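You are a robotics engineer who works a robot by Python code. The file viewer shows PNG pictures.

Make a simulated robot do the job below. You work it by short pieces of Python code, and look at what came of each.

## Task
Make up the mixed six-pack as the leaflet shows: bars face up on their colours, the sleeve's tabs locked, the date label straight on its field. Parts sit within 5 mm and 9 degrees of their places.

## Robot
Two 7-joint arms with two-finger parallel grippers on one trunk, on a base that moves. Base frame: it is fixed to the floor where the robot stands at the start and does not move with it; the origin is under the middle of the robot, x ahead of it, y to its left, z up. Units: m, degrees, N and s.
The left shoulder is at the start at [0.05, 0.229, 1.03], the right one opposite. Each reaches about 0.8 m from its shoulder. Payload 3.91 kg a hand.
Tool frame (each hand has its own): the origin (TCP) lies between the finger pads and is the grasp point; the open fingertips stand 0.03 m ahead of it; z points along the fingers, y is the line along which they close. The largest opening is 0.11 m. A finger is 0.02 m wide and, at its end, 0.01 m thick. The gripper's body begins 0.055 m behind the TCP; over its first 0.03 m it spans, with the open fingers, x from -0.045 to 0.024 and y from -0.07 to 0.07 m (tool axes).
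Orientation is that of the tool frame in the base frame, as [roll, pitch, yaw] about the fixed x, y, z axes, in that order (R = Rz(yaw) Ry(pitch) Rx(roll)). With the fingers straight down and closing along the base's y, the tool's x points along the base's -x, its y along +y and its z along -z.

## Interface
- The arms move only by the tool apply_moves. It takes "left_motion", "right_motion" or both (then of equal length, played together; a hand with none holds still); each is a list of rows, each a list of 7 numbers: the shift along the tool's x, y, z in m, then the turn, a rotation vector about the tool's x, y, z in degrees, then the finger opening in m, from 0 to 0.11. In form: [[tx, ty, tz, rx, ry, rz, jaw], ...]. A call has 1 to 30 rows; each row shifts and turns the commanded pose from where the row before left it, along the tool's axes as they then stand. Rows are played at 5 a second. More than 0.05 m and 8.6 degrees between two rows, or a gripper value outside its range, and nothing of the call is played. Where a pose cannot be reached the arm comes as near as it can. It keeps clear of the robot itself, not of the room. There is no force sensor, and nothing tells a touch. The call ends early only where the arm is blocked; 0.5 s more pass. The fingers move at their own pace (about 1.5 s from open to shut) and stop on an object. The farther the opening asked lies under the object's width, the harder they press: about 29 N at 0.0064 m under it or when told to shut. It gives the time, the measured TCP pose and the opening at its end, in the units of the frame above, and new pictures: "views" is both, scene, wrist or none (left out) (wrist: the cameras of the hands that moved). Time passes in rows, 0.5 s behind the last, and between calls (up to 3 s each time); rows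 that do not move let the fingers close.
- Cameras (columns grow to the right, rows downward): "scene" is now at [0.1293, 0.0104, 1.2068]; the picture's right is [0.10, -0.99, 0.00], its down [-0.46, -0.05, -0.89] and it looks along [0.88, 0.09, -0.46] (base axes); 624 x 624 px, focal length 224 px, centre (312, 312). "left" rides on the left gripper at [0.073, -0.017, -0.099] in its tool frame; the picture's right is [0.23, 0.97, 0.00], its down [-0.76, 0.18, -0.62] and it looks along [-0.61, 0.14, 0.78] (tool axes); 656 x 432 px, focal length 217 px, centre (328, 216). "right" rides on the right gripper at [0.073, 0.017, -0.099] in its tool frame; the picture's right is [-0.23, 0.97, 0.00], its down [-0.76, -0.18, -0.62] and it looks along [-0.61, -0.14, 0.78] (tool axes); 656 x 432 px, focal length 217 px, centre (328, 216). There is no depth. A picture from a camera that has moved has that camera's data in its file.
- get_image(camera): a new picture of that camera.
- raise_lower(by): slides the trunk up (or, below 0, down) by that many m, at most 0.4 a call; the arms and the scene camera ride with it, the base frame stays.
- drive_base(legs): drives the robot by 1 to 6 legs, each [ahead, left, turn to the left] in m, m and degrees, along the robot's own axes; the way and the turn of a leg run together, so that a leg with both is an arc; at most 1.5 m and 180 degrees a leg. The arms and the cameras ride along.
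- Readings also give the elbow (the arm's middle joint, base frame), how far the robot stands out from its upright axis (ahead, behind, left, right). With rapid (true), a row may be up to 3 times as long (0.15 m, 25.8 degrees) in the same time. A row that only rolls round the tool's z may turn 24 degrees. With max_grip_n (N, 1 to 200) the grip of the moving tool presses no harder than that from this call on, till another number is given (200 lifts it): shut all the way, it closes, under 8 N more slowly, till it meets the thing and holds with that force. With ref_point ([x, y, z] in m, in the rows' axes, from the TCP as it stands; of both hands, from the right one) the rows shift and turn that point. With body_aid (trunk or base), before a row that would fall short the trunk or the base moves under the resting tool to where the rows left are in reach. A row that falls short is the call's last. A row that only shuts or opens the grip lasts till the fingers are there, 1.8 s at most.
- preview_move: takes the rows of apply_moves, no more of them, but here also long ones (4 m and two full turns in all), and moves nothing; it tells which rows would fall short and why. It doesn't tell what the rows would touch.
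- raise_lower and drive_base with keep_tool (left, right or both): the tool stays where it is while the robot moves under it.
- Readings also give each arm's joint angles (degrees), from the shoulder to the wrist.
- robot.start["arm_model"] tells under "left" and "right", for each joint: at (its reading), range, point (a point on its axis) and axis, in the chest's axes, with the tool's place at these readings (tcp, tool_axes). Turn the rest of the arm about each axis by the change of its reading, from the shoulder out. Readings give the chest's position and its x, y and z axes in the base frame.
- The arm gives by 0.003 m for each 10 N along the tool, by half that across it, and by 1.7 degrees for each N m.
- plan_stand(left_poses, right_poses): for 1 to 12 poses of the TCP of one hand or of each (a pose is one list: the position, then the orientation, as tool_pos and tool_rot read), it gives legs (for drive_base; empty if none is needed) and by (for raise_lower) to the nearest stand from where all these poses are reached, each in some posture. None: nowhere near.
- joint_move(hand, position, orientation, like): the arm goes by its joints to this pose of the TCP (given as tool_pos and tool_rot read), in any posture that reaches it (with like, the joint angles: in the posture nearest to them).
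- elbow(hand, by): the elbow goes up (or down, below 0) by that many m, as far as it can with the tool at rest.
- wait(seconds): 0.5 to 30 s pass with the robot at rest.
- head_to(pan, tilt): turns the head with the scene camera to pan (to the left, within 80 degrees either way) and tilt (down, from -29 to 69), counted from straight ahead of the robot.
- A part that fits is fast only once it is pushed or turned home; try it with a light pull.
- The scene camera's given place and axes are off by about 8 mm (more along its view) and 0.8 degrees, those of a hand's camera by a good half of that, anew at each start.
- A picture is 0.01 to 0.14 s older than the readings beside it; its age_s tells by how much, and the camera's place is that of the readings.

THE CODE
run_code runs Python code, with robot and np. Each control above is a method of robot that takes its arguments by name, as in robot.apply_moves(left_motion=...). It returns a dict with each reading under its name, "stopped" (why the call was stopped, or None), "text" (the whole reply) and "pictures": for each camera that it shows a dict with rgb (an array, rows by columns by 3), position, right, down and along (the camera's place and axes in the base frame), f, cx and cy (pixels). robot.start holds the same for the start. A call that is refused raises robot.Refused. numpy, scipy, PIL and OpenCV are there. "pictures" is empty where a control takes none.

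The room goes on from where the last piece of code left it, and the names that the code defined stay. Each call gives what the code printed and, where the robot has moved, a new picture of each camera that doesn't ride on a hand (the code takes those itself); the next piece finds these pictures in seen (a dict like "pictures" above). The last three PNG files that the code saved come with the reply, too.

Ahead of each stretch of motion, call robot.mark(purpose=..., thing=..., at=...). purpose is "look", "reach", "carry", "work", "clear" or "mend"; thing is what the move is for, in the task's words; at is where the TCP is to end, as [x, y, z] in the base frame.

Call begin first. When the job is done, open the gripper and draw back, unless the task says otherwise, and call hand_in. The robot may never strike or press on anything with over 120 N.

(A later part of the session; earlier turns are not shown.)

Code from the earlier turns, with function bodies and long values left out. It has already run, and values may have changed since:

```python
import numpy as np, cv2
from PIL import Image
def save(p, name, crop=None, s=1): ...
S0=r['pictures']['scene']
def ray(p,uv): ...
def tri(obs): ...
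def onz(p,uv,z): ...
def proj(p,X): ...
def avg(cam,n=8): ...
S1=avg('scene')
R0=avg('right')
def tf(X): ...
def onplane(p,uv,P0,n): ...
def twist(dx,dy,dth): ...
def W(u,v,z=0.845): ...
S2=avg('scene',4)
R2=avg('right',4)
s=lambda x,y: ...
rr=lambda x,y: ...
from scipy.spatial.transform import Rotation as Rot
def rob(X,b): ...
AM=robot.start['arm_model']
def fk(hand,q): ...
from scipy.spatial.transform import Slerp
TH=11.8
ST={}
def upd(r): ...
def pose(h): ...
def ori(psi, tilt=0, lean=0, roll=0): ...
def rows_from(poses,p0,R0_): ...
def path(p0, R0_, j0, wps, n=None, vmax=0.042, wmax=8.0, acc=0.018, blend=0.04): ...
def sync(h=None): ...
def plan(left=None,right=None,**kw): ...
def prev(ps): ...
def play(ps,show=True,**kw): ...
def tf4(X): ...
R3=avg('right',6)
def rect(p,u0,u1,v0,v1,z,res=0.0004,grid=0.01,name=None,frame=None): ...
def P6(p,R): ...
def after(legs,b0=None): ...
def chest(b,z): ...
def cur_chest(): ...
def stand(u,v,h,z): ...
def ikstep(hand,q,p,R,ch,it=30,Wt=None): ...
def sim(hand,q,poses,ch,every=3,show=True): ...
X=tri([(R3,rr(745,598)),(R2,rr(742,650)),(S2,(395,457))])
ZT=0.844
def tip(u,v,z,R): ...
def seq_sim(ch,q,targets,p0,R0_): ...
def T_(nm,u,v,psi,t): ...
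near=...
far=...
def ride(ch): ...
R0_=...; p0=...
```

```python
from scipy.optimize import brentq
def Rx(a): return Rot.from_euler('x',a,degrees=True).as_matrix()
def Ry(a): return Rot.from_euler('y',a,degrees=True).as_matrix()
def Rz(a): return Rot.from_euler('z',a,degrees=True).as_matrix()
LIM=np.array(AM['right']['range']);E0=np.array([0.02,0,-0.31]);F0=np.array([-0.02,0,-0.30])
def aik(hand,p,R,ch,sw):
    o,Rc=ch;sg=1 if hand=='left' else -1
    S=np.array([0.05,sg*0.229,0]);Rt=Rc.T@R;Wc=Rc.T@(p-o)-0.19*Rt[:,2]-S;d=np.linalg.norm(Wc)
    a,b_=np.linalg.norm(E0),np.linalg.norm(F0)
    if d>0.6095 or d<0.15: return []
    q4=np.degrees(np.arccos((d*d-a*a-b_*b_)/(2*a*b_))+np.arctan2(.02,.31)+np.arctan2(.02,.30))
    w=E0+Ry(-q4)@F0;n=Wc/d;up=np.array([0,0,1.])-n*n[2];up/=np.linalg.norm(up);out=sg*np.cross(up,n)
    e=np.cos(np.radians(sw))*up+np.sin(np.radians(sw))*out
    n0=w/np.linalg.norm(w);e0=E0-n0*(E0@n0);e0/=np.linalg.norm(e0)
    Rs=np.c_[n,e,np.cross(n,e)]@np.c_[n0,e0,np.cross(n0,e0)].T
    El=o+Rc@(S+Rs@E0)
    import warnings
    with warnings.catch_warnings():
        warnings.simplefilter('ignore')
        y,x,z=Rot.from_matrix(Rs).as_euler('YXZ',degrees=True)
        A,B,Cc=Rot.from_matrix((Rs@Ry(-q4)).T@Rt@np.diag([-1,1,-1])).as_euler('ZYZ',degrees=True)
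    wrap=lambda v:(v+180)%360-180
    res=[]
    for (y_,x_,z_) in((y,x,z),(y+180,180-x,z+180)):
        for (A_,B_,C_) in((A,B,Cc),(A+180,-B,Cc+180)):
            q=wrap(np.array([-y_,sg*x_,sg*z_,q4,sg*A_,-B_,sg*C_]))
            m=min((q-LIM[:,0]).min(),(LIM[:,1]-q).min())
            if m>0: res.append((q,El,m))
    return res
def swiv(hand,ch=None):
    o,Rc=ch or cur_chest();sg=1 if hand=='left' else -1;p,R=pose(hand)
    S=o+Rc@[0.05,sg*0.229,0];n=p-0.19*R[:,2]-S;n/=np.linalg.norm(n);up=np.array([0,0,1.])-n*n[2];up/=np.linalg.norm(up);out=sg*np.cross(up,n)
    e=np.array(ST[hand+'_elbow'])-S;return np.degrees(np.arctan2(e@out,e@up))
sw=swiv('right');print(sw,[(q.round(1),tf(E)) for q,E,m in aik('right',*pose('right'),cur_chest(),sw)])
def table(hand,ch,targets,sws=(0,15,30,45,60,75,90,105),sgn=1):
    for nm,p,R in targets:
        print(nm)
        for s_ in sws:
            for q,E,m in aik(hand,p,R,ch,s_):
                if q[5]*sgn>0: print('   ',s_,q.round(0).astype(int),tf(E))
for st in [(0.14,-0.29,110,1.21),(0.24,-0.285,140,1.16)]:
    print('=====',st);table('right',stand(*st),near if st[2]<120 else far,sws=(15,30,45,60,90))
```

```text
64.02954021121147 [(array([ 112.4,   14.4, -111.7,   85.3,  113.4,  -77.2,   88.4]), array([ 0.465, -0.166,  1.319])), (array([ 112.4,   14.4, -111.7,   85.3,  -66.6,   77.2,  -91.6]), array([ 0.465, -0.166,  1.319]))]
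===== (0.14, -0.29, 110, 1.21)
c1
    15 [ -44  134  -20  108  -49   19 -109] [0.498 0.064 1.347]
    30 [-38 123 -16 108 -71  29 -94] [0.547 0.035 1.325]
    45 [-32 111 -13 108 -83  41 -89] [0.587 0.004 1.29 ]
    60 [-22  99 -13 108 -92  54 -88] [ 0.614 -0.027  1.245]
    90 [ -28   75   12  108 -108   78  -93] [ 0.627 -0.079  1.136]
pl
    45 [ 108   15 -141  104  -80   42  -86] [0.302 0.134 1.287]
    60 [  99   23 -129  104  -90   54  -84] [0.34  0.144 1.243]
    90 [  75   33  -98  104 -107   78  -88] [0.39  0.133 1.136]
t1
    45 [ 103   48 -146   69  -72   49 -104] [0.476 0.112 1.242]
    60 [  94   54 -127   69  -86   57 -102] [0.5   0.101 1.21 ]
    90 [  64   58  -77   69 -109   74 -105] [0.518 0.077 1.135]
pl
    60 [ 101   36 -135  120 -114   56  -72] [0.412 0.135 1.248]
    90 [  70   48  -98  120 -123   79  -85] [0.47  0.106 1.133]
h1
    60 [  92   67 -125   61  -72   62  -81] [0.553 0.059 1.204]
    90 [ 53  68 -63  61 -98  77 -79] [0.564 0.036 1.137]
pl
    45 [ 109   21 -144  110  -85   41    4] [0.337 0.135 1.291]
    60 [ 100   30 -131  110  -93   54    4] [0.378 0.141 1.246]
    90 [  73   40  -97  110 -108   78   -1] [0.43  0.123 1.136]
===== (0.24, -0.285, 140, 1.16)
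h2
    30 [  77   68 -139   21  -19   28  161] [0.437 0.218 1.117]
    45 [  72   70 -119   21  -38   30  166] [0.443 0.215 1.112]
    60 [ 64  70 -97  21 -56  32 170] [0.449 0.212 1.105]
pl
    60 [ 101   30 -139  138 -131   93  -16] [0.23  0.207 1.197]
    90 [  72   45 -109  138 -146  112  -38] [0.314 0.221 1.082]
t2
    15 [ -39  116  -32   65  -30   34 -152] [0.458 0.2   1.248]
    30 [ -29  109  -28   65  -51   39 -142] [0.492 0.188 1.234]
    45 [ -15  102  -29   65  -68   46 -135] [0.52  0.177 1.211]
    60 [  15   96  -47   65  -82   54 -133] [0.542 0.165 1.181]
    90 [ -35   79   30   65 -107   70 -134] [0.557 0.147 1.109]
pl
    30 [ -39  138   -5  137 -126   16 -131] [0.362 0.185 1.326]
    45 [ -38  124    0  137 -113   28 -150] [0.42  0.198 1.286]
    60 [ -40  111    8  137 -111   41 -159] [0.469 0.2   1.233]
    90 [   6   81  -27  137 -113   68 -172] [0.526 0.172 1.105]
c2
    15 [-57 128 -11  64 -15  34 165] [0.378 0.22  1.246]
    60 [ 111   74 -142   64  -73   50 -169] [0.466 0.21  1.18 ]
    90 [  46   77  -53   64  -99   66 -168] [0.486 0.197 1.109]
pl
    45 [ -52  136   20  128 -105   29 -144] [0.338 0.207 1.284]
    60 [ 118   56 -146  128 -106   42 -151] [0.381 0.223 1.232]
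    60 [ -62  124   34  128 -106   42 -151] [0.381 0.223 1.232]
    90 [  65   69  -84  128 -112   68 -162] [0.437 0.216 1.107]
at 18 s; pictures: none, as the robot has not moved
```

```python
A_=(0.06,-0.295,118,1.15);B_=(0.24,-0.29,142,1.15)
q=np.array(ST['right_joint angles']);p0,R0_=pose('right');o,Rc=cur_chest()
H=W(0.30,0.13,1.02);RH=ori(45)
q,mu=sim('right',q,path(p0,R0_,.1,[(H,RH,.1)]),cur_chest(),every=9)
for f in np.linspace(0,1,9)[1:]:
    st=np.array([0.121,-0.443,79.4,1.21])*(1-f)+np.array(A_)*f;st[0]+=0.05*f*(1-f)
    q,e,pts=ikstep('right',q,H,RH,stand(*st));print(q.round(0),round(e,4),tf(pts[3]))
def seq_sim(ch,q,targets,p0,R0_):
    for nm,p,R,*via in targets:
        ps=path(p0,R0_,.1,[(v_,Slerp([0,1],Rot.from_matrix([R0_,R]))(0.5).as_matrix(),.1) for v_ in via]+[(p+[0,0,0.07],R,.1),(p,R,.1),(p+[0,0,0.07],R,.1)],vmax=0.02,wmax=4,blend=0.01);mu=-9;me=0;low=None
        for (pp,RR,_) in ps:
            q,e,pts=ikstep('right',q,pp,RR,ch);mu=max(mu,tf(pts[3])[0]);me=max(me,e)
            if low is None or np.linalg.norm(pp-p)<low[0]: low=(np.linalg.norm(pp-p),q.round(0),tf(pts[3]))
        print(nm,'max elbow u',mu,'err',round(me,4),low[1],low[2]);p0,R0_=ps[-1][:2]
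    return q,p0,R0_
near=[T_('c1',.476,.172,38,0),T_('pl',.097,.128,93,0),T_('t1',.411,.365,48,0),T_('pl',.176,.132,93,0),T_('h1',.528,.326,0,0),T_('pl',.137,.13,3,0),T_('pre',.42,.42,-88,-40)]
q,p0,R0_=seq_sim(stand(*A_),q,near,H,RH)
for f in np.linspace(0,1,6)[1:]:
    q,e,pts=ikstep('right',q,p0,R0_,stand(*(np.array(A_)*(1-f)+np.array(B_)*f)));print(q.round(0),round(e,4),tf(pts[3]))
q,p0,R0_=seq_sim(stand(*B_),q,[T_('h2',.479,.635,-88,-40),T_('back',.42,.42,-88,-40)],p0,R0_)
for f in np.linspace(0,1,6)[1:]:
    q,e,pts=ikstep('right',q,p0,R0_,stand(*(np.array(B_)*(1-f)+np.array(A_)*f)))
q,p0,R0_=seq_sim(stand(*A_),q,[T_('pl',.137,.12,-87,-40),T_('t2',.501,.484,-114,-28),T_('pl',.176,.132,3,-28),T_('c2',.313,.503,-67,-25),T_('pl',.097,.128,3,-25)],p0,R0_)
```

```text
0 [0.245 0.034 1.065] q [ 111.   14. -112.   83.  -67.   77.  -93.] e 0.0 elb [ 0.464 -0.163  1.313]
5 [0.3  0.13 1.02] q [ 100.    7. -114.   51.  -67.   79. -106.] e 0.0 elb [ 0.429 -0.137  1.258]
[ 105.   19. -116.   67.  -68.   77.  -98.] 0.0 [ 0.462 -0.116  1.271]
[ 109.   29. -118.   80.  -70.   76.  -92.] 0.0 [ 0.486 -0.096  1.278]
[ 114.   40. -121.   92.  -72.   75.  -87.] 0.0 [ 0.505 -0.079  1.279]
[ 119.   51. -123.  102.  -74.   77.  -83.] 0.0 [ 0.521 -0.065  1.272]
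[ 125.   62. -126.  111.  -77.   81.  -79.] 0.0 [ 0.534 -0.054  1.253]
[ 132.   76. -128.  119.  -80.   88.  -77.] 0.0 [ 0.543 -0.046  1.217]
[ 138.   91. -127.  126.  -84.  100.  -76.] 0.0 [ 0.543 -0.04   1.158]
[ 141.  106. -120.  132.  -86.  113.  -77.] 0.0 [ 0.523 -0.033  1.09 ]
c1 max elbow u 0.529 err 0.0 [ 132.  125. -123.  105. -111.   99. -115.] [ 0.525 -0.122  1.032]
pl max elbow u 0.529 err 0.0 [ 116.   51. -137.  125.  -92.   60.  -87.] [0.356 0.134 1.225]
t1 max elbow u 0.483 err 0.0 [ 114.   72. -143.   62.  -68.   68. -127.] [0.446 0.086 1.179]
pl max elbow u 0.497 err 0.0 [ 123.   70. -145.  130.  -97.   65.  -99.] [0.444 0.084 1.199]
h1 max elbow u 0.519 err 0.0 [ 123.   84. -147.   56.  -73.   72.  -94.] [0.489 0.041 1.159]
pl max elbow u 0.518 err 0.0 [ 120.   60. -142.  128.  -94.   61.   -2.] [0.398 0.114 1.22 ]
pre max elbow u 0.519 err 0.0 [ 123.   90. -147.   84. -112.   30.   36.] [0.504 0.018 1.141]
[ 131.  105. -132.   94. -119.   53.   31.] 0.0 [0.538 0.004 1.098]
[ 130.  112. -128.   99. -124.   58.   33.] 0.0 [0.557 0.012 1.077]
[ 129.  117. -124.  104. -128.   62.   36.] 0.0 [0.574 0.022 1.061]
[ 128.  122. -121.  108. -131.   66.   39.] 0.0 [0.59  0.034 1.05 ]
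[ 126.  126. -118.  112. -134.   69.   42.] 0.0 [0.605 0.045 1.042]
h2 max elbow u 0.602 err 0.0 [  78.   72. -132.   22.  -29.   30.  -16.] [0.438 0.214 1.114]
back max elbow u 0.606 err 0.0 [ 128.  128. -129.  108. -141.   59.   46.] [0.603 0.04  1.032]
pl max elbow u 0.528 err 0.0633 [ 103.   41. -147.  142. -152.   85.  143.] [0.298 0.159 1.189]
t2 max elbow u 0.521 err 0.06 [  96.   65. -138.   39.  -66.   41.   25.] [0.413 0.114 1.151]
pl max elbow u 0.526 err 0.0 [ 129.  101. -147.  128.  -90.   57.  -39.] [ 0.523 -0.026  1.105]
c2 max elbow u 0.524 err 0.0 [  96.   56. -134.   43.  -48.   44.  -21.] [0.37  0.138 1.157]
pl max elbow u 0.487 err 0.0 [ 121.   72. -147.  129.  -94.   39.  -14.] [0.45  0.081 1.189]
at 18 s; pictures: none, as the robot has not moved
```

```python
def leg_to(u,v,h):
    x,y,hh=ST['robot x, y, heading'];g=W(u,v);d=rob(g,np.array([x,y,hh]))
    return twist(d[0],d[1],h+TH-hh)
def base(): x,y,h=ST['robot x, y, heading'];return tf([x,y,0])[:2],round(h-TH,1)
leg=leg_to(0.06,-0.30,118);print(leg)
for f in (0.25,0.5,0.75,1): print(after([list(np.array(leg)*f)]))
robot.mark(purpose='reach',thing='cocoa bar',at=list(map(float,W(0.476,0.172,0.875))))
r=upd(robot.drive_base(legs=[leg]));print(r['stopped'],r['text']);print(base());sync()
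print(tf(pose('right')[0]))
R4=avg('right',4);save(np.rot90(R4['rgb'],2),'b.png',s=2)
```

```text
[0.1543513223635778, 0.03989398448069814, 38.60000000000001]
(array([ 0.115, -0.404]), np.float64(89.1))
(array([ 0.103, -0.366]), np.float64(98.7))
(array([ 0.084, -0.331]), np.float64(108.4))
(array([ 0.06, -0.3 ]), np.float64(118.0))
None clock: 20.1
left_tool_pos: [0.1922, -0.3358, 1.2902]
left_tool_rot: [-180.0, 0.1, -49.8]
left_width: 0.1098
left_joint angles: [-10.5, 132.1, 34.6, 99.3, 134.6, -98.9, 30.2]
left_elbow: [0.2575, -0.6225, 1.4195]
right_tool_pos: [0.3859, -0.0237, 1.0726]
right_tool_rot: [180.0, 0.1, -74.2]
right_width: 0.1098
right_joint angles: [112.4, 14.7, -111.3, 85.8, -66.8, 77.4, -91.3]
right_elbow: [0.6769, 0.0303, 1.3203]
trunk travel left (down, up): [-0.429, 0.074]
robot x, y, heading: [0.6695, -0.4093, 130.2]
stands out: [0.525, 0.295, 0.525, 0.357]
chest position: [0.6711, -0.4114, 1.2089]
chest axes: [[-0.6451, 0.7641, 0.0005], [-0.7641, -0.6451, 0.0003], [0.0006, -0.0001, 1.0]]
head pan, tilt: [5.0, 37.9]
(array([ 0.058, -0.298]), 118.4)
[-0.141  0.137  1.073]
at 20 s; pictures: scene, b.png
```

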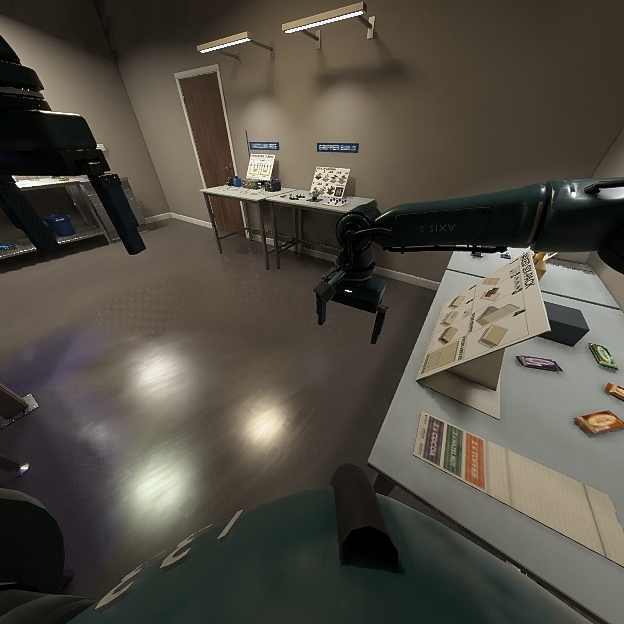

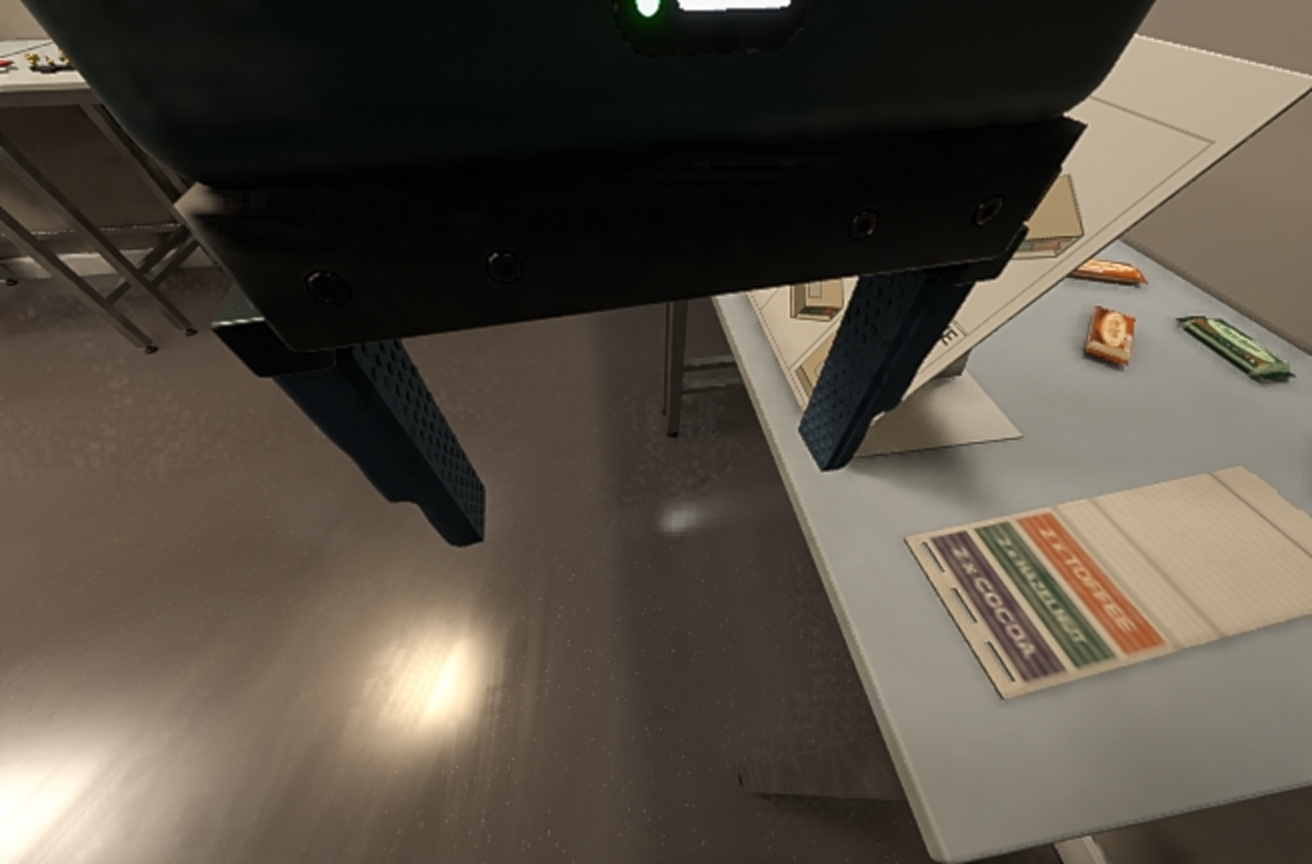

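```python
r=upd(robot.head_to(pan=-42,tilt=45))
S3=avg('scene',4)
sync()
ps=plan(right=[(W(0.15,0.13,0.985),ori(75),0.11)]);r=play(ps)
R5=avg('right',6);save(np.rot90(R5['rgb'],2),'b.png',s=2)
save(S3,'a.png',(130,150,530,480),3)
```

```text
right at [0.1509 0.1307 0.9826] err mm [ 0.9  0.7 -2.4] deg 0.17 w 0.1098 elbow [0.44  0.086 1.248] [113.1, 72.0, -124.0, 130.3, -92.3, 76.2, -80.3] t 24.0
at 24 s; pictures: scene, b.png, a.png
```

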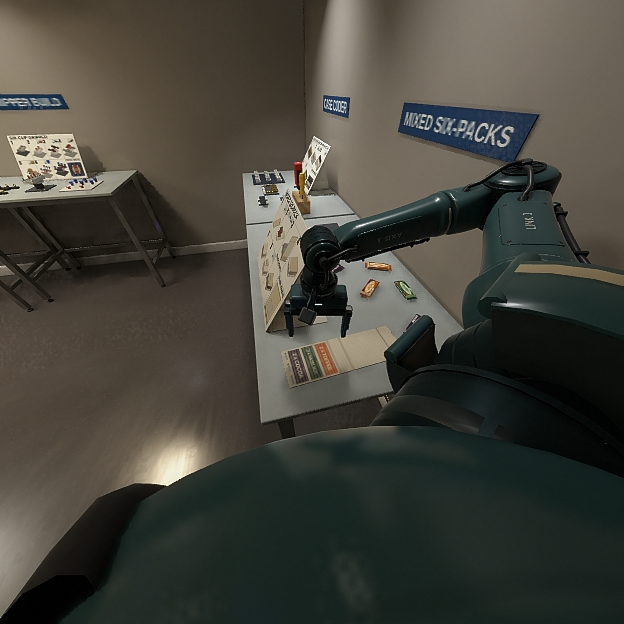

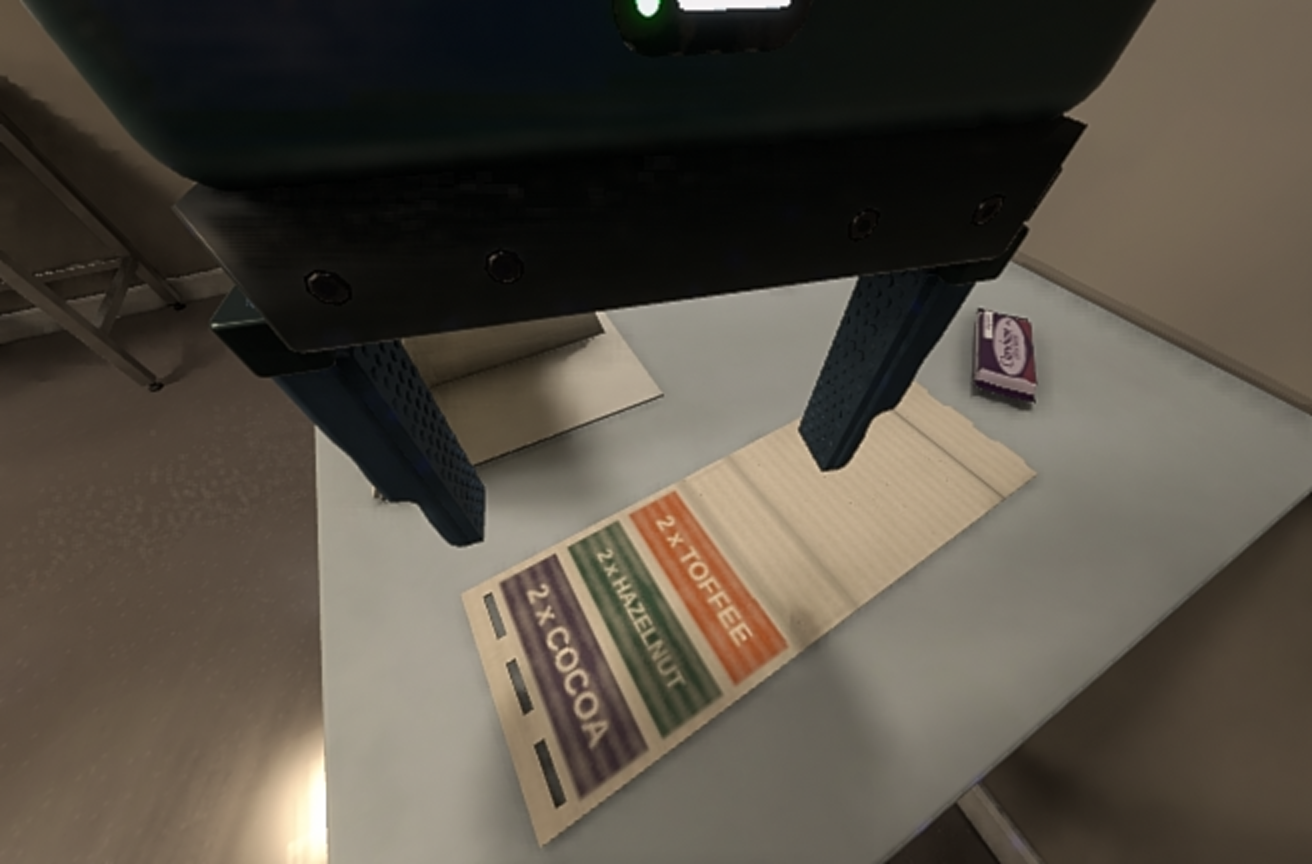

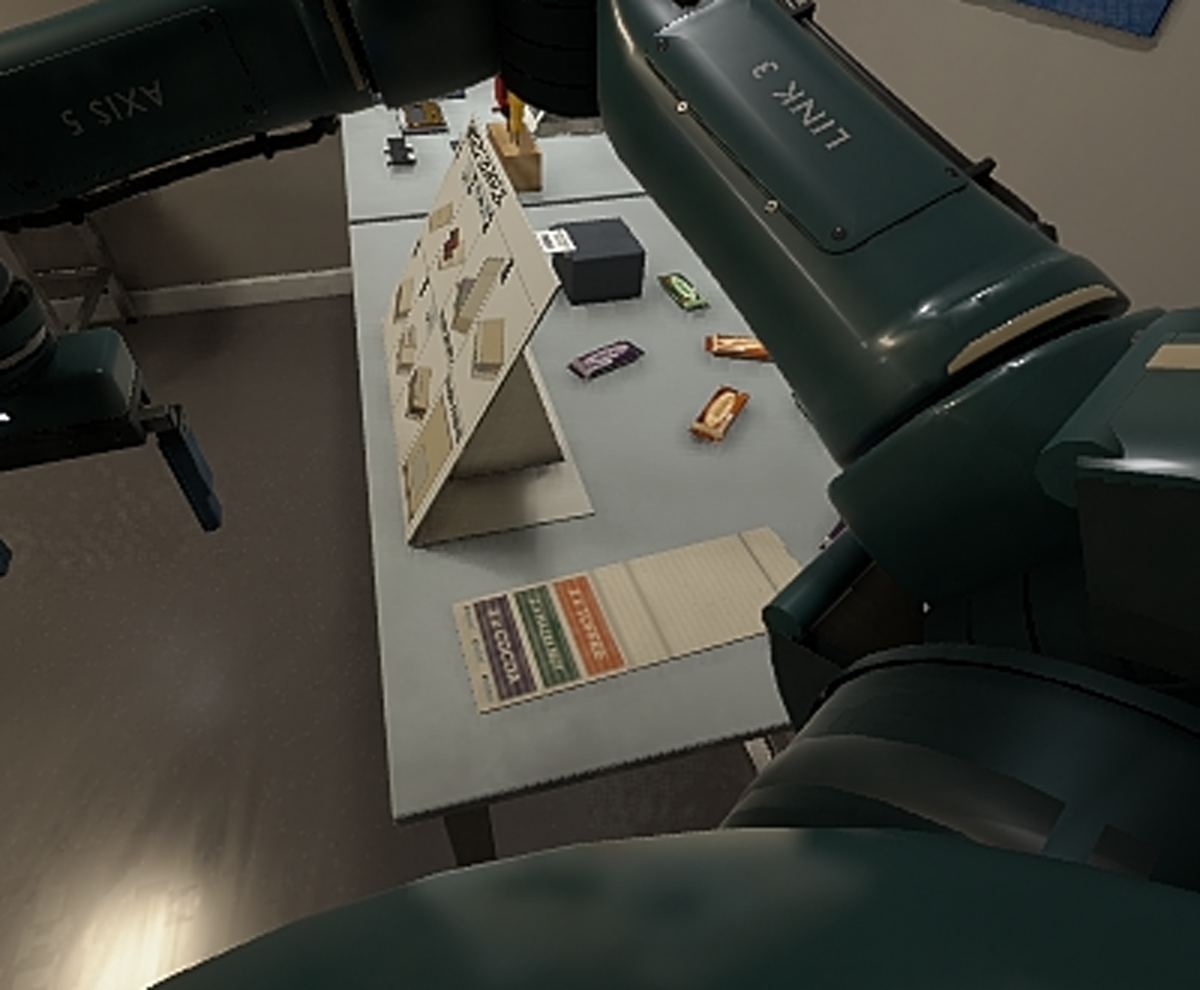

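```python
from scipy.optimize import least_squares
def gray(im): return cv2.cvtColor(im,cv2.COLOR_RGB2GRAY).astype(np.float32)
box=(0.04,0.26,0.05,0.21);res=0.0004
ref=rect(R5,*box,0.845,res=res,grid=0)
def px(u,v): return np.array([(u-box[0])/res,(box[3]-v)/res])
def unpx(x): return box[0]+x[0]*res,box[3]-x[1]*res
Image.fromarray(np.vstack([np.hstack([rect(P,*box,0.845) for P in (R5,R4)]),np.hstack([rect(P,*box,0.845) for P in (R3,R2)]),np.hstack([rect(P,*box,0.845) for P in (R0,S3)])])).save('a.png')
# finger corners vs nominal camera
def toolcam(P,h):
    p,R=pose(h);return R.T@(P['position']-p),R.T@np.c_[P['right'],P['down'],P['along']]
print(toolcam(R5,'right'),R5['f'])
p,R=pose('right');im=cv2.resize(R5['rgb'].astype(np.uint8),None,fx=8,fy=8,interpolation=cv2.INTER_CUBIC)
im=(255*(im/255.)**0.6).astype(np.uint8)
for x in(-.01,.01):
    for y in(-.055,.055,-.065,.065):
        uv=proj(R5,p+R@[x,y,0.03]);print(x,y,uv.round(2));cv2.circle(im,tuple((uv*8).astype(int)),3,(255,0,0),-1)
Image.fromarray(np.hstack([im[180*8:260*8,200*8:280*8],im[140*8:220*8,400*8:480*8]])).save('b.png')
```

```text
(array([ 0.07159607,  0.01713653, -0.09974544]), array([[-0.22817248, -0.76112562, -0.60716669],
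       [ 0.97367013, -0.18005826, -0.14030759],
       [-0.00239887, -0.62314457,  0.78209779]])) 217.4
-0.01 -0.055 [257.94 208.23]
-0.01 0.055 [410.32 177.86]
-0.01 -0.065 [245.52 210.71]
-0.01 0.065 [425.79 174.77]
0.01 -0.055 [245.57 185.39]
0.01 0.055 [410.38 149.61]
0.01 -0.065 [232.26 188.28]
0.01 0.065 [427.27 145.95]
at 24 s; pictures: a.png, b.png
```

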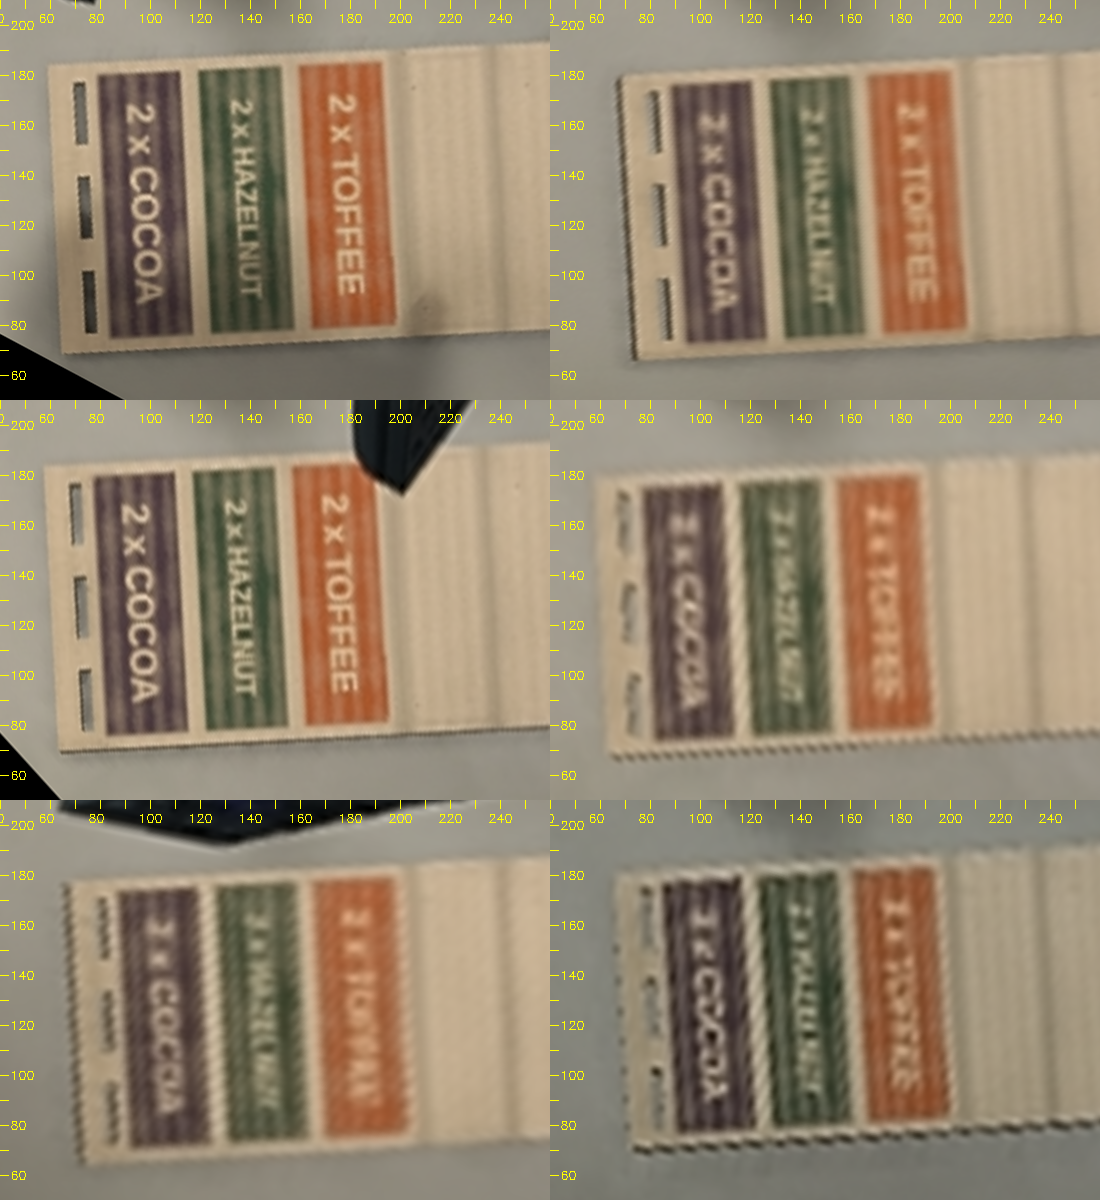

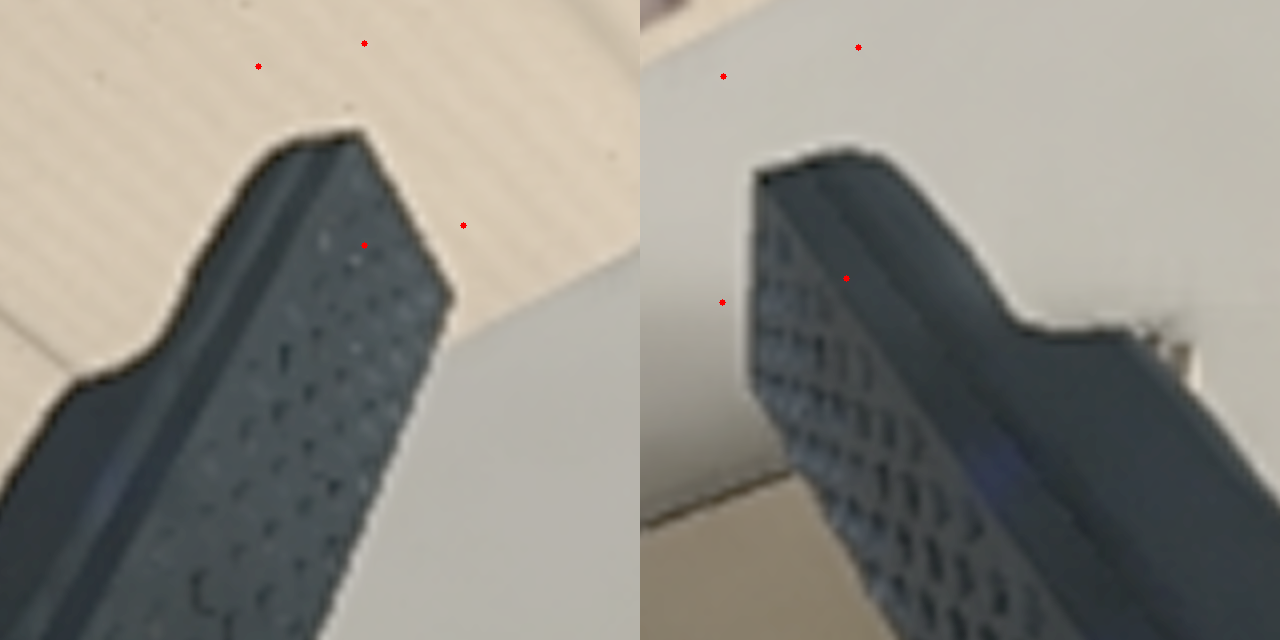

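```python
def hp(im,s1=2,s2=25):
    g=gray(im);return cv2.GaussianBlur(g,(0,0),s1)/cv2.GaussianBlur(g,(0,0),s2)
def match(P,init=(0,0),blur=3,z=0.845,mask_box=(0.066,0.20,0.073,0.182),refim=None):
    im=rect(P,*box,z,res=res,grid=0);m=np.zeros(im.shape[:2],np.uint8)
    a=px(mask_box[0]+init[0],mask_box[3]+init[1]).astype(int);b_=px(mask_box[1]+init[0],mask_box[2]+init[1]).astype(int);m[a[1]:b_[1],a[0]:b_[0]]=1
    m[cv2.dilate((gray(im)<38).astype(np.uint8),np.ones((25,25)))>0]=0
    Hh=np.array([[1,0,init[0]/res],[0,1,-init[1]/res],[0,0,1]],np.float32)
    cc,Hh=cv2.findTransformECC(hp(ref,blur),hp(im,2),Hh,cv2.MOTION_HOMOGRAPHY,(3,200,1e-6),m,1)
    out=[]
    for u in(0.08,0.135,0.19):
        for v in(0.085,0.17):
            x=Hh@np.r_[px(u,v)-0.0,1];out.append(proj(P,W(*unpx(x[:2]/x[2]),z)))
    return np.array(out),cc
OBS=[]
for nm,P,init,bl in(('R5',R5,(0,0),2),('R4',R4,(0.008,-0.003),3),('R3',R3,(-0.002,0),2.5),('R2',R2,(-0.003,-0.003),4),('R0',R0,(0.008,-0.005),4)):
    o,cc=match(P,init,bl);OBS.append((nm,P,o));print(nm,round(cc,3))
def corr(P,d):
    Rc=np.c_[P['right'],P['down'],P['along']];Rn=Rc@Rot.from_rotvec(d[3:6]).as_matrix();Q=dict(P)
    Q['position']=P['position']+Rc@d[:3];Q['right'],Q['down'],Q['along']=Rn.T;return Q
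def orth(M): u,_,vt=np.linalg.svd(M);return u@vt
NOM={'right':dict(position=np.array([0.073,0.017,-0.099]),f=217.4,cx=328,cy=216),'left':dict(position=np.array([0.073,-0.017,-0.099]),f=217.4,cx=328,cy=216)}
Mr=orth(R0_ .T*0+toolcam(R5,'right')[1]);NOM['right'].update(right=Mr[:,0],down=Mr[:,1],along=Mr[:,2])
FING=[((1,-1),(244.9,196.4)),((-1,-1),(256.9,217.1)),((1,1),(414.5,161.6)),((-1,1),(413.75,188.25))]
def resid(x,wf=1):
    d=x[:6];z=x[6];hw,tz=x[7:9];pts=x[9:21].reshape(6,2);r=[]
    for i,(nm,P,o) in enumerate(OBS):
        e=x[21+6*i:27+6*i];Q=corr(corr(P,d),e)
        r+=list(np.concatenate([proj(Q,W(*pt,z))-oo for pt,oo in zip(pts,o)])/0.15);r+=list(e[:3]/0.0007)+list(e[3:]/np.radians(0.1))
    Q=corr(NOM['right'],d)
    for (sx,sy),uv in FING: r+=list(wf*(proj(Q,[sx*hw,sy*0.055,tz])-uv)/0.6)
    r+=list(d[:3]/0.004)+list(d[3:]/np.radians(0.6))+[(hw-0.01)/0.001,(tz-0.03)/0.001]
    return np.array(r)
x0=np.r_[np.zeros(6),0.845,0.01,0.03,np.array([(u,v) for u in(0.08,0.135,0.19) for v in(0.085,0.17)]).ravel(),np.zeros(6*len(OBS))]
for wf in(0,1):
    sol=least_squares(resid,x0,x_scale=0.001,args=(wf,));x=sol.x;cov=np.linalg.inv(sol.jac.T@sol.jac)
    print('cost',sol.cost,'d',(x[:3]*1000).round(1),np.degrees(x[3:6]).round(2),'z',x[6].round(4),'pad',x[7:9].round(4),'sd',np.sqrt(np.diag(cov))[:9].round(4));print(x[9:21].round(4));print(resid(x)[-16:].round(1))
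    print((x[21:].reshape(-1,6)*[1e3,1e3,1e3,57,57,57]).round(2))
DR=x[:6].copy()
```

```text
R5 1.0
R4 0.974
R3 0.98
R2 0.964
R0 0.971
cost 9.363069245177895 d [-0.2 -3.2 -2.5] [-0.6   0.03 -0.13] z 0.8571 pad [0.01 0.03] sd [0.001  0.0026 0.0032 0.0021 0.0019 0.0025 0.0041 0.001  0.001 ]
[0.0819 0.0815 0.0814 0.1625 0.1342 0.0817 0.1338 0.1629 0.1866 0.0819
 0.1864 0.1633]
[  4.9 -10.5   4.9  -8.3  -7.6  -9.   -6.6  -8.3  -0.   -0.8  -0.6  -1.
   0.1  -0.2   0.    0. ]
[[-0.6  -0.11 -0.42  0.02  0.02 -0.11]
 [ 0.22 -0.06  0.2  -0.01  0.01 -0.  ]
 [ 0.4   0.24  0.01 -0.04 -0.02  0.1 ]
 [-0.02  0.09 -0.04 -0.03  0.01 -0.02]
 [ 0.   -0.25  0.18  0.05 -0.02  0.02]]
cost 11.894192175757475 d [-0.5 -7.2  3.5] [-0.58  0.07 -0.17] z 0.8498 pad [0.0095 0.0295] sd [0.0003 0.0007 0.0009 0.0019 0.0018 0.0019 0.0014 0.0002 0.001 ]
[0.0822 0.0817 0.0817 0.1627 0.1345 0.082  0.1341 0.1632 0.187  0.0822
 0.1867 0.1636]
[ 0.2 -0.2  0.2  0.6 -0.4  0.1 -0.1 -0.4 -0.1 -1.8  0.9 -1.   0.1 -0.3
 -0.5 -0.5]
[[-0.59 -0.17 -0.46  0.03  0.02 -0.1 ]
 [ 0.18 -0.24  0.06  0.01 -0.01  0.01]
 [ 0.49  0.26  0.06 -0.05 -0.01  0.11]
 [-0.05  0.14 -0.02 -0.05  0.   -0.02]
 [ 0.14 -0.27  0.13  0.05  0.01  0.02]]
at 24 s; pictures: none, as the robot has not moved
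```

```python
ZS=0.8498
cR=lambda P:corr(P,DR)
def cam(h,n=5):
    P=avg(h,n);return corr(P,DR if h=='right' else DL) if h!='scene' else P
DL=np.zeros(6)
rect(cR(R5),0.05,0.41,0.05,0.21,ZS,res=0.00025,name='a.png')
Image.fromarray(np.hstack([rect(cR(P),0.40,0.54,0.10,0.24,0.856,res=0.0003) for P in (R5,R3,R2)])).save('b.png')
```

```text
at 24 s; pictures: a.png, b.png
```

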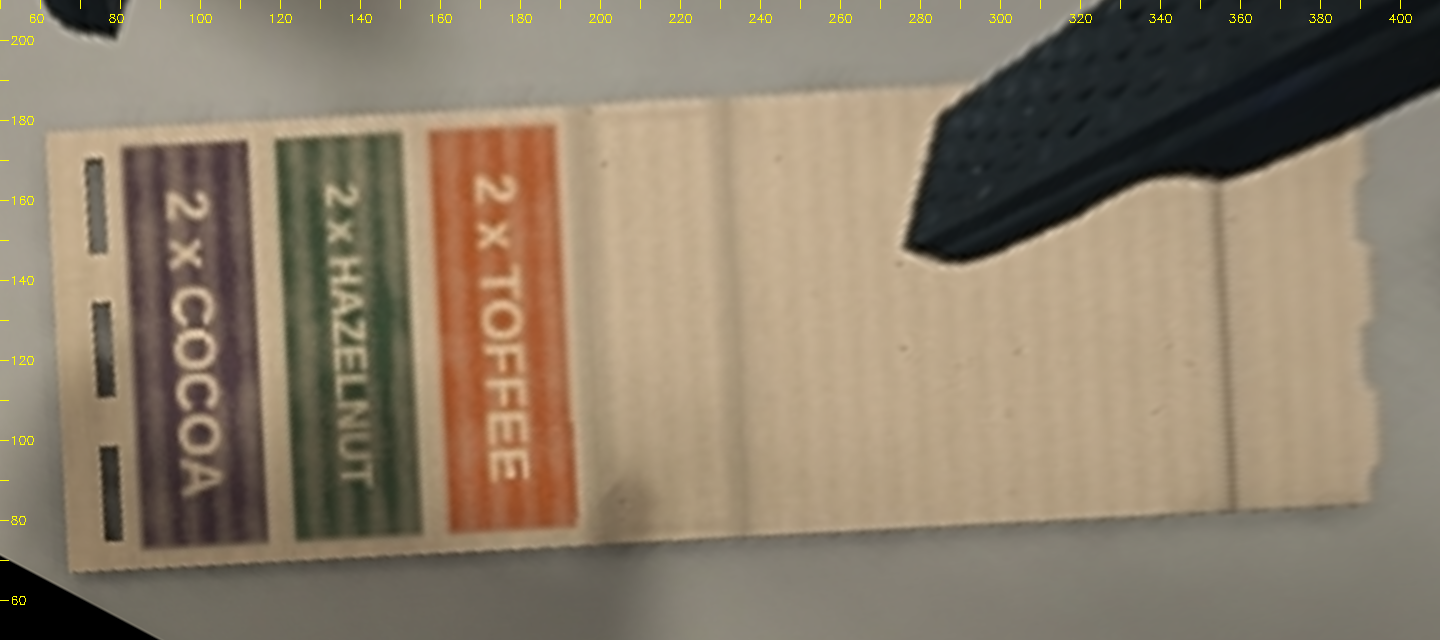

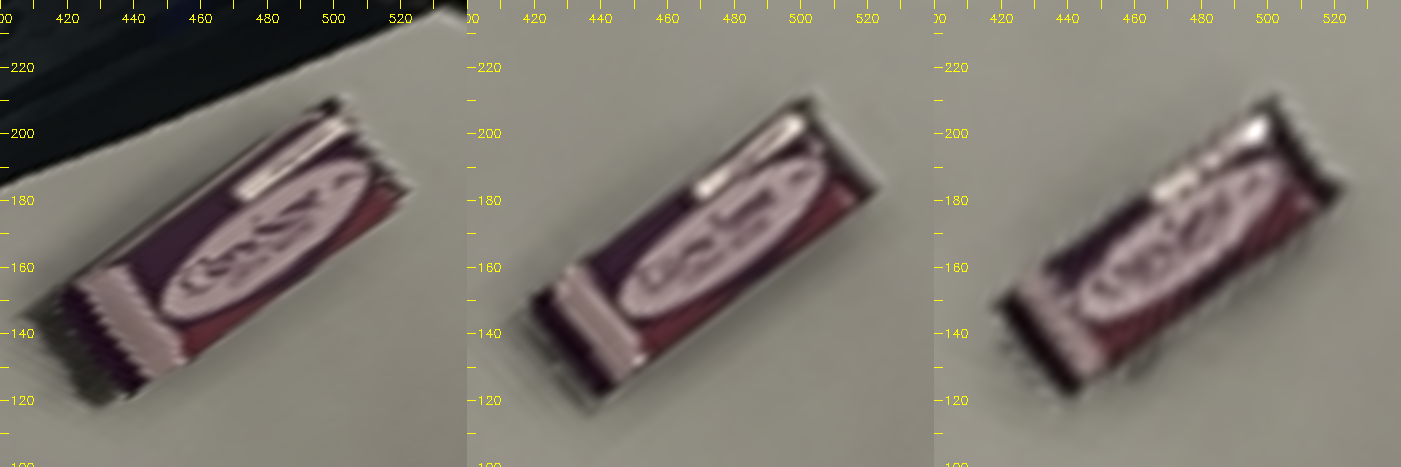

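```python
ZT=0.847
FIELD=dict(cocoa=(0.0987,0.1236),hazel=(0.1373,0.1258),toffee=(0.1759,0.1278));SA=3.0
def go(hand,wps,check=True,**kw):
    pk={k:kw.pop(k) for k in list(kw) if k in('vmax','wmax','acc','blend')}
    ps=plan(**{hand:wps},**pk);return play(ps,**kw)
def simh(hand,wps,every=3,**pk):
    return sim(hand,ST[hand+'_joint angles'],plan(**{hand:wps},**pk)[hand],cur_chest(),every=every)
wp=[(W(0.40,0.16,0.97),ori(42),0.07),(W(0.471,0.166,0.925),ori(37),0.06)]
q,mu=simh('right',wp)
if mu<0.535:
    go('right',wp);R6=avg('right',5);save(np.rot90(R6['rgb'],2),'b.png',s=2)
    rect(cR(R6),0.33,0.56,0.07,0.25,0.855,res=0.00025,name='a.png')
```

```text
0 [0.164 0.132 0.984] q [ 114.   75. -124.  131.  -93.   78.  -80.] e 0.0 elb [0.452 0.075 1.239]
3 [0.27  0.144 0.978] q [ 117.  100. -124.  130.  -98.   87.  -89.] e 0.0 elb [ 0.519 -0.023  1.185]
6 [0.385 0.158 0.969] q [ 117.  116. -118.  119. -102.   93. -100.] e 0.0 elb [ 0.536 -0.101  1.149]
9 [0.463 0.165 0.93 ] q [ 116.  121. -119.  107. -104.   87. -110.] e 0.0 elb [ 0.537 -0.125  1.14 ]
10 [0.471 0.166 0.925] q [ 116.  121. -120.  105. -104.   86. -111.] e 0.0 elb [ 0.537 -0.126  1.139]
at 24 s; pictures: none, as the robot has not moved
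```

```python
S4=avg('scene',3)
a=[];
for P,cr in((S0,(230,140,290,200)),(S1,(450,155,510,215)),(S2,(455,150,515,210)),(S4,(490,105,550,165))):
    a.append(cv2.resize(P['rgb'].astype(np.uint8)[cr[1]:cr[3],cr[0]:cr[2]],None,fx=6,fy=6,interpolation=cv2.INTER_CUBIC))
Image.fromarray(np.hstack(a)).save('a.png')
for uv in [rr(755,616),rr(1040,860),rr(900,748)]: print(tf(onz(cR(R3),uv,0.0)))
for uv in [rr(1020,263),rr(1311,413)]: print('table edge',tf(onz(cR(R5),uv,ZT)))
for uv in [rr(1020,255),rr(1311,398)]: print('band',tf(onz(cR(R5),uv,ZT)))
```

```text
[ 0.604  0.01  -0.   ]
[ 0.597 -0.646  0.   ]
[ 0.586 -0.377  0.   ]
table edge [0.616 0.247 0.847]
table edge [0.612 0.027 0.847]
band [0.63  0.257 0.847]
band [0.63  0.033 0.847]
at 24 s; pictures: a.png
```

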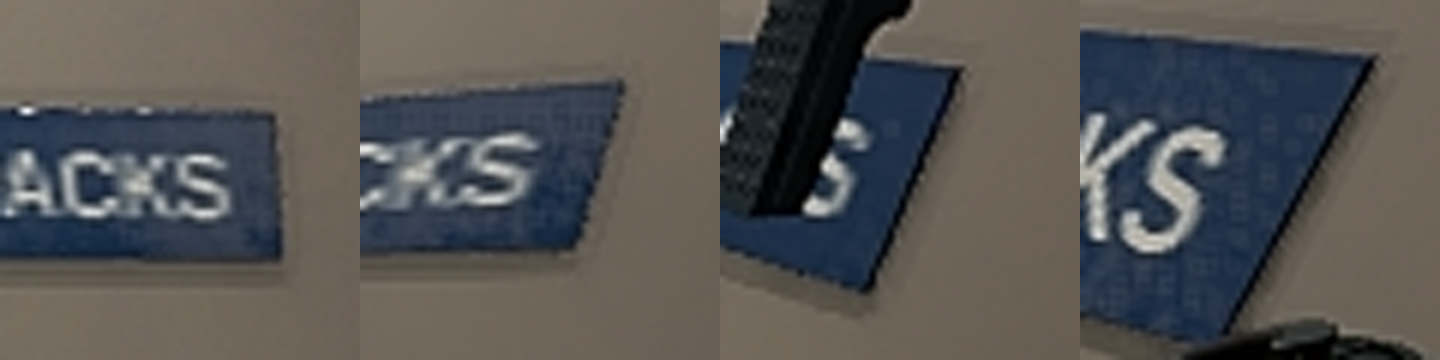

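```python
X,e=tri([(S0,(230+275/6,140+114/6)),(S1,(450+265/6,155+80/6)),(S2,(455+239/6,150+68/6)),(S4,(490+291/6,105+57/6))]);print(tf(X),e)
print('sw',swiv('right'))
for s_ in(60,50,45,40):
    for q,E,m in aik('right',*pose('right'),cur_chest(),s_):
        if q[5]>0:
            print(s_,q.round(0),tf(E));sim('right',q,plan(right=wp)['right'],cur_chest(),every=4)
```

```text
[0.613 0.258 1.323] [0.0048 0.0046 0.0005 0.0009]
sw 77.56331389448482
60 [-41. 121.  24. 130. -85.  59. -81.] [0.408 0.087 1.323]
0 [0.164 0.132 0.984] q [-38. 118.  21. 131. -86.  61. -81.] e 0.0 elb [0.423 0.077 1.317]
4 [0.309 0.149 0.975] q [ 12. 116. -39. 127. -83.  55. -92.] e 0.0 elb [ 0.49  -0.019  1.336]
8 [0.446 0.164 0.941] q [  18.  119.  -63.  110.  -71.   44. -110.] e 0.0 elb [ 0.497 -0.044  1.342]
10 [0.471 0.166 0.925] q [  19.  117.  -67.  105.  -69.   42. -113.] e 0.0 elb [ 0.501 -0.04   1.332]
50 [-36. 129.  15. 130. -80.  50. -82.] [0.38  0.084 1.361]
0 [0.164 0.132 0.984] q [-33. 127.  12. 131. -81.  51. -82.] e 0.0 elb [0.395 0.076 1.359]
4 [0.309 0.149 0.975] q [  4. 121. -35. 127. -79.  48. -94.] e 0.0 elb [ 0.471 -0.011  1.362]
8 [0.446 0.164 0.941] q [  13.  121.  -61.  110.  -67.   41. -111.] e 0.0 elb [ 0.489 -0.035  1.352]
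10 [0.471 0.166 0.925] q [  14.  118.  -65.  105.  -65.   40. -115.] e 0.0 elb [ 0.494 -0.032  1.34 ]
45 [-34. 134.  12. 130. -78.  46. -83.] [0.365 0.081 1.379]
0 [0.164 0.132 0.984] q [-32. 132.   9. 131. -78.  46. -83.] e 0.0 elb [0.378 0.074 1.378]
4 [0.309 0.149 0.975] q [ -0. 124. -34. 127. -76.  45. -95.] e 0.0 elb [ 0.458 -0.005  1.376]
8 [0.446 0.164 0.941] q [  10.  121.  -60.  110.  -65.   39. -113.] e 0.0 elb [ 0.483 -0.03   1.358]
10 [0.471 0.166 0.925] q [  11.  119.  -63.  105.  -63.   39. -116.] e 0.0 elb [ 0.49  -0.028  1.344]
40 [-33. 138.   9. 130. -74.  41. -85.] [0.348 0.078 1.394]
0 [0.164 0.132 0.984] q [-31. 136.   6. 131. -75.  42. -85.] e 0.0 elb [0.36  0.072 1.395]
4 [0.309 0.149 0.975] q [ -4. 127. -33. 127. -73.  41. -96.] e 0.0 elb [0.444 0.    1.389]
8 [0.446 0.164 0.941] q [   7.  122.  -59.  110.  -63.   38. -114.] e 0.0 elb [ 0.478 -0.025  1.363]
10 [0.471 0.166 0.925] q [   8.  120.  -62.  105.  -61.   37. -117.] e 0.0 elb [ 0.485 -0.023  1.348]
at 24 s; pictures: none, as the robot has not moved
```

```python
A_=(0.035,-0.297,123)
r=upd(robot.drive_base(legs=[leg_to(*A_)],keep_tool='right'));print(r['stopped'],base(),tf4(pose('right')[0]),tf(ST['right_elbow']));sync()
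q,mu=simh('right',wp,every=4)
if mu<0.52:
    go('right',wp);R6=avg('right',5);save(np.rot90(R6['rgb'],2),'b.png',s=2)
    rect(cR(R6),0.33,0.56,0.07,0.25,0.855,res=0.00025,name='a.png')
```

```text
None (array([ 0.033, -0.296]), 123.0) [0.1518 0.13   0.9844] [0.441 0.064 1.214]
0 [0.166 0.132 0.984] q [ 115.   91. -124.  135.  -96.   84.  -85.] e 0.0 elb [0.454 0.05  1.206]
4 [0.31  0.149 0.975] q [ 115.  119. -115.  128. -101.   94. -100.] e 0.0 elb [ 0.502 -0.081  1.146]
8 [0.446 0.164 0.941] q [ 114.  129. -113.  108. -105.   91. -114.] e 0.0 elb [ 0.503 -0.131  1.132]
10 [0.471 0.166 0.925] q [ 114.  129. -114.  103. -106.   88. -117.] e 0.0 elb [ 0.502 -0.133  1.13 ]
right at [0.4727 0.165  0.9255] err mm [ 1.7 -1.   0.5] deg 0.22 w 0.0598 elbow [ 0.503 -0.133  1.135] [112.6, 129.1, -113.9, 102.4, -105.0, 87.5, -117.4] t 28.0
at 28 s; pictures: scene, b.png, a.png
```

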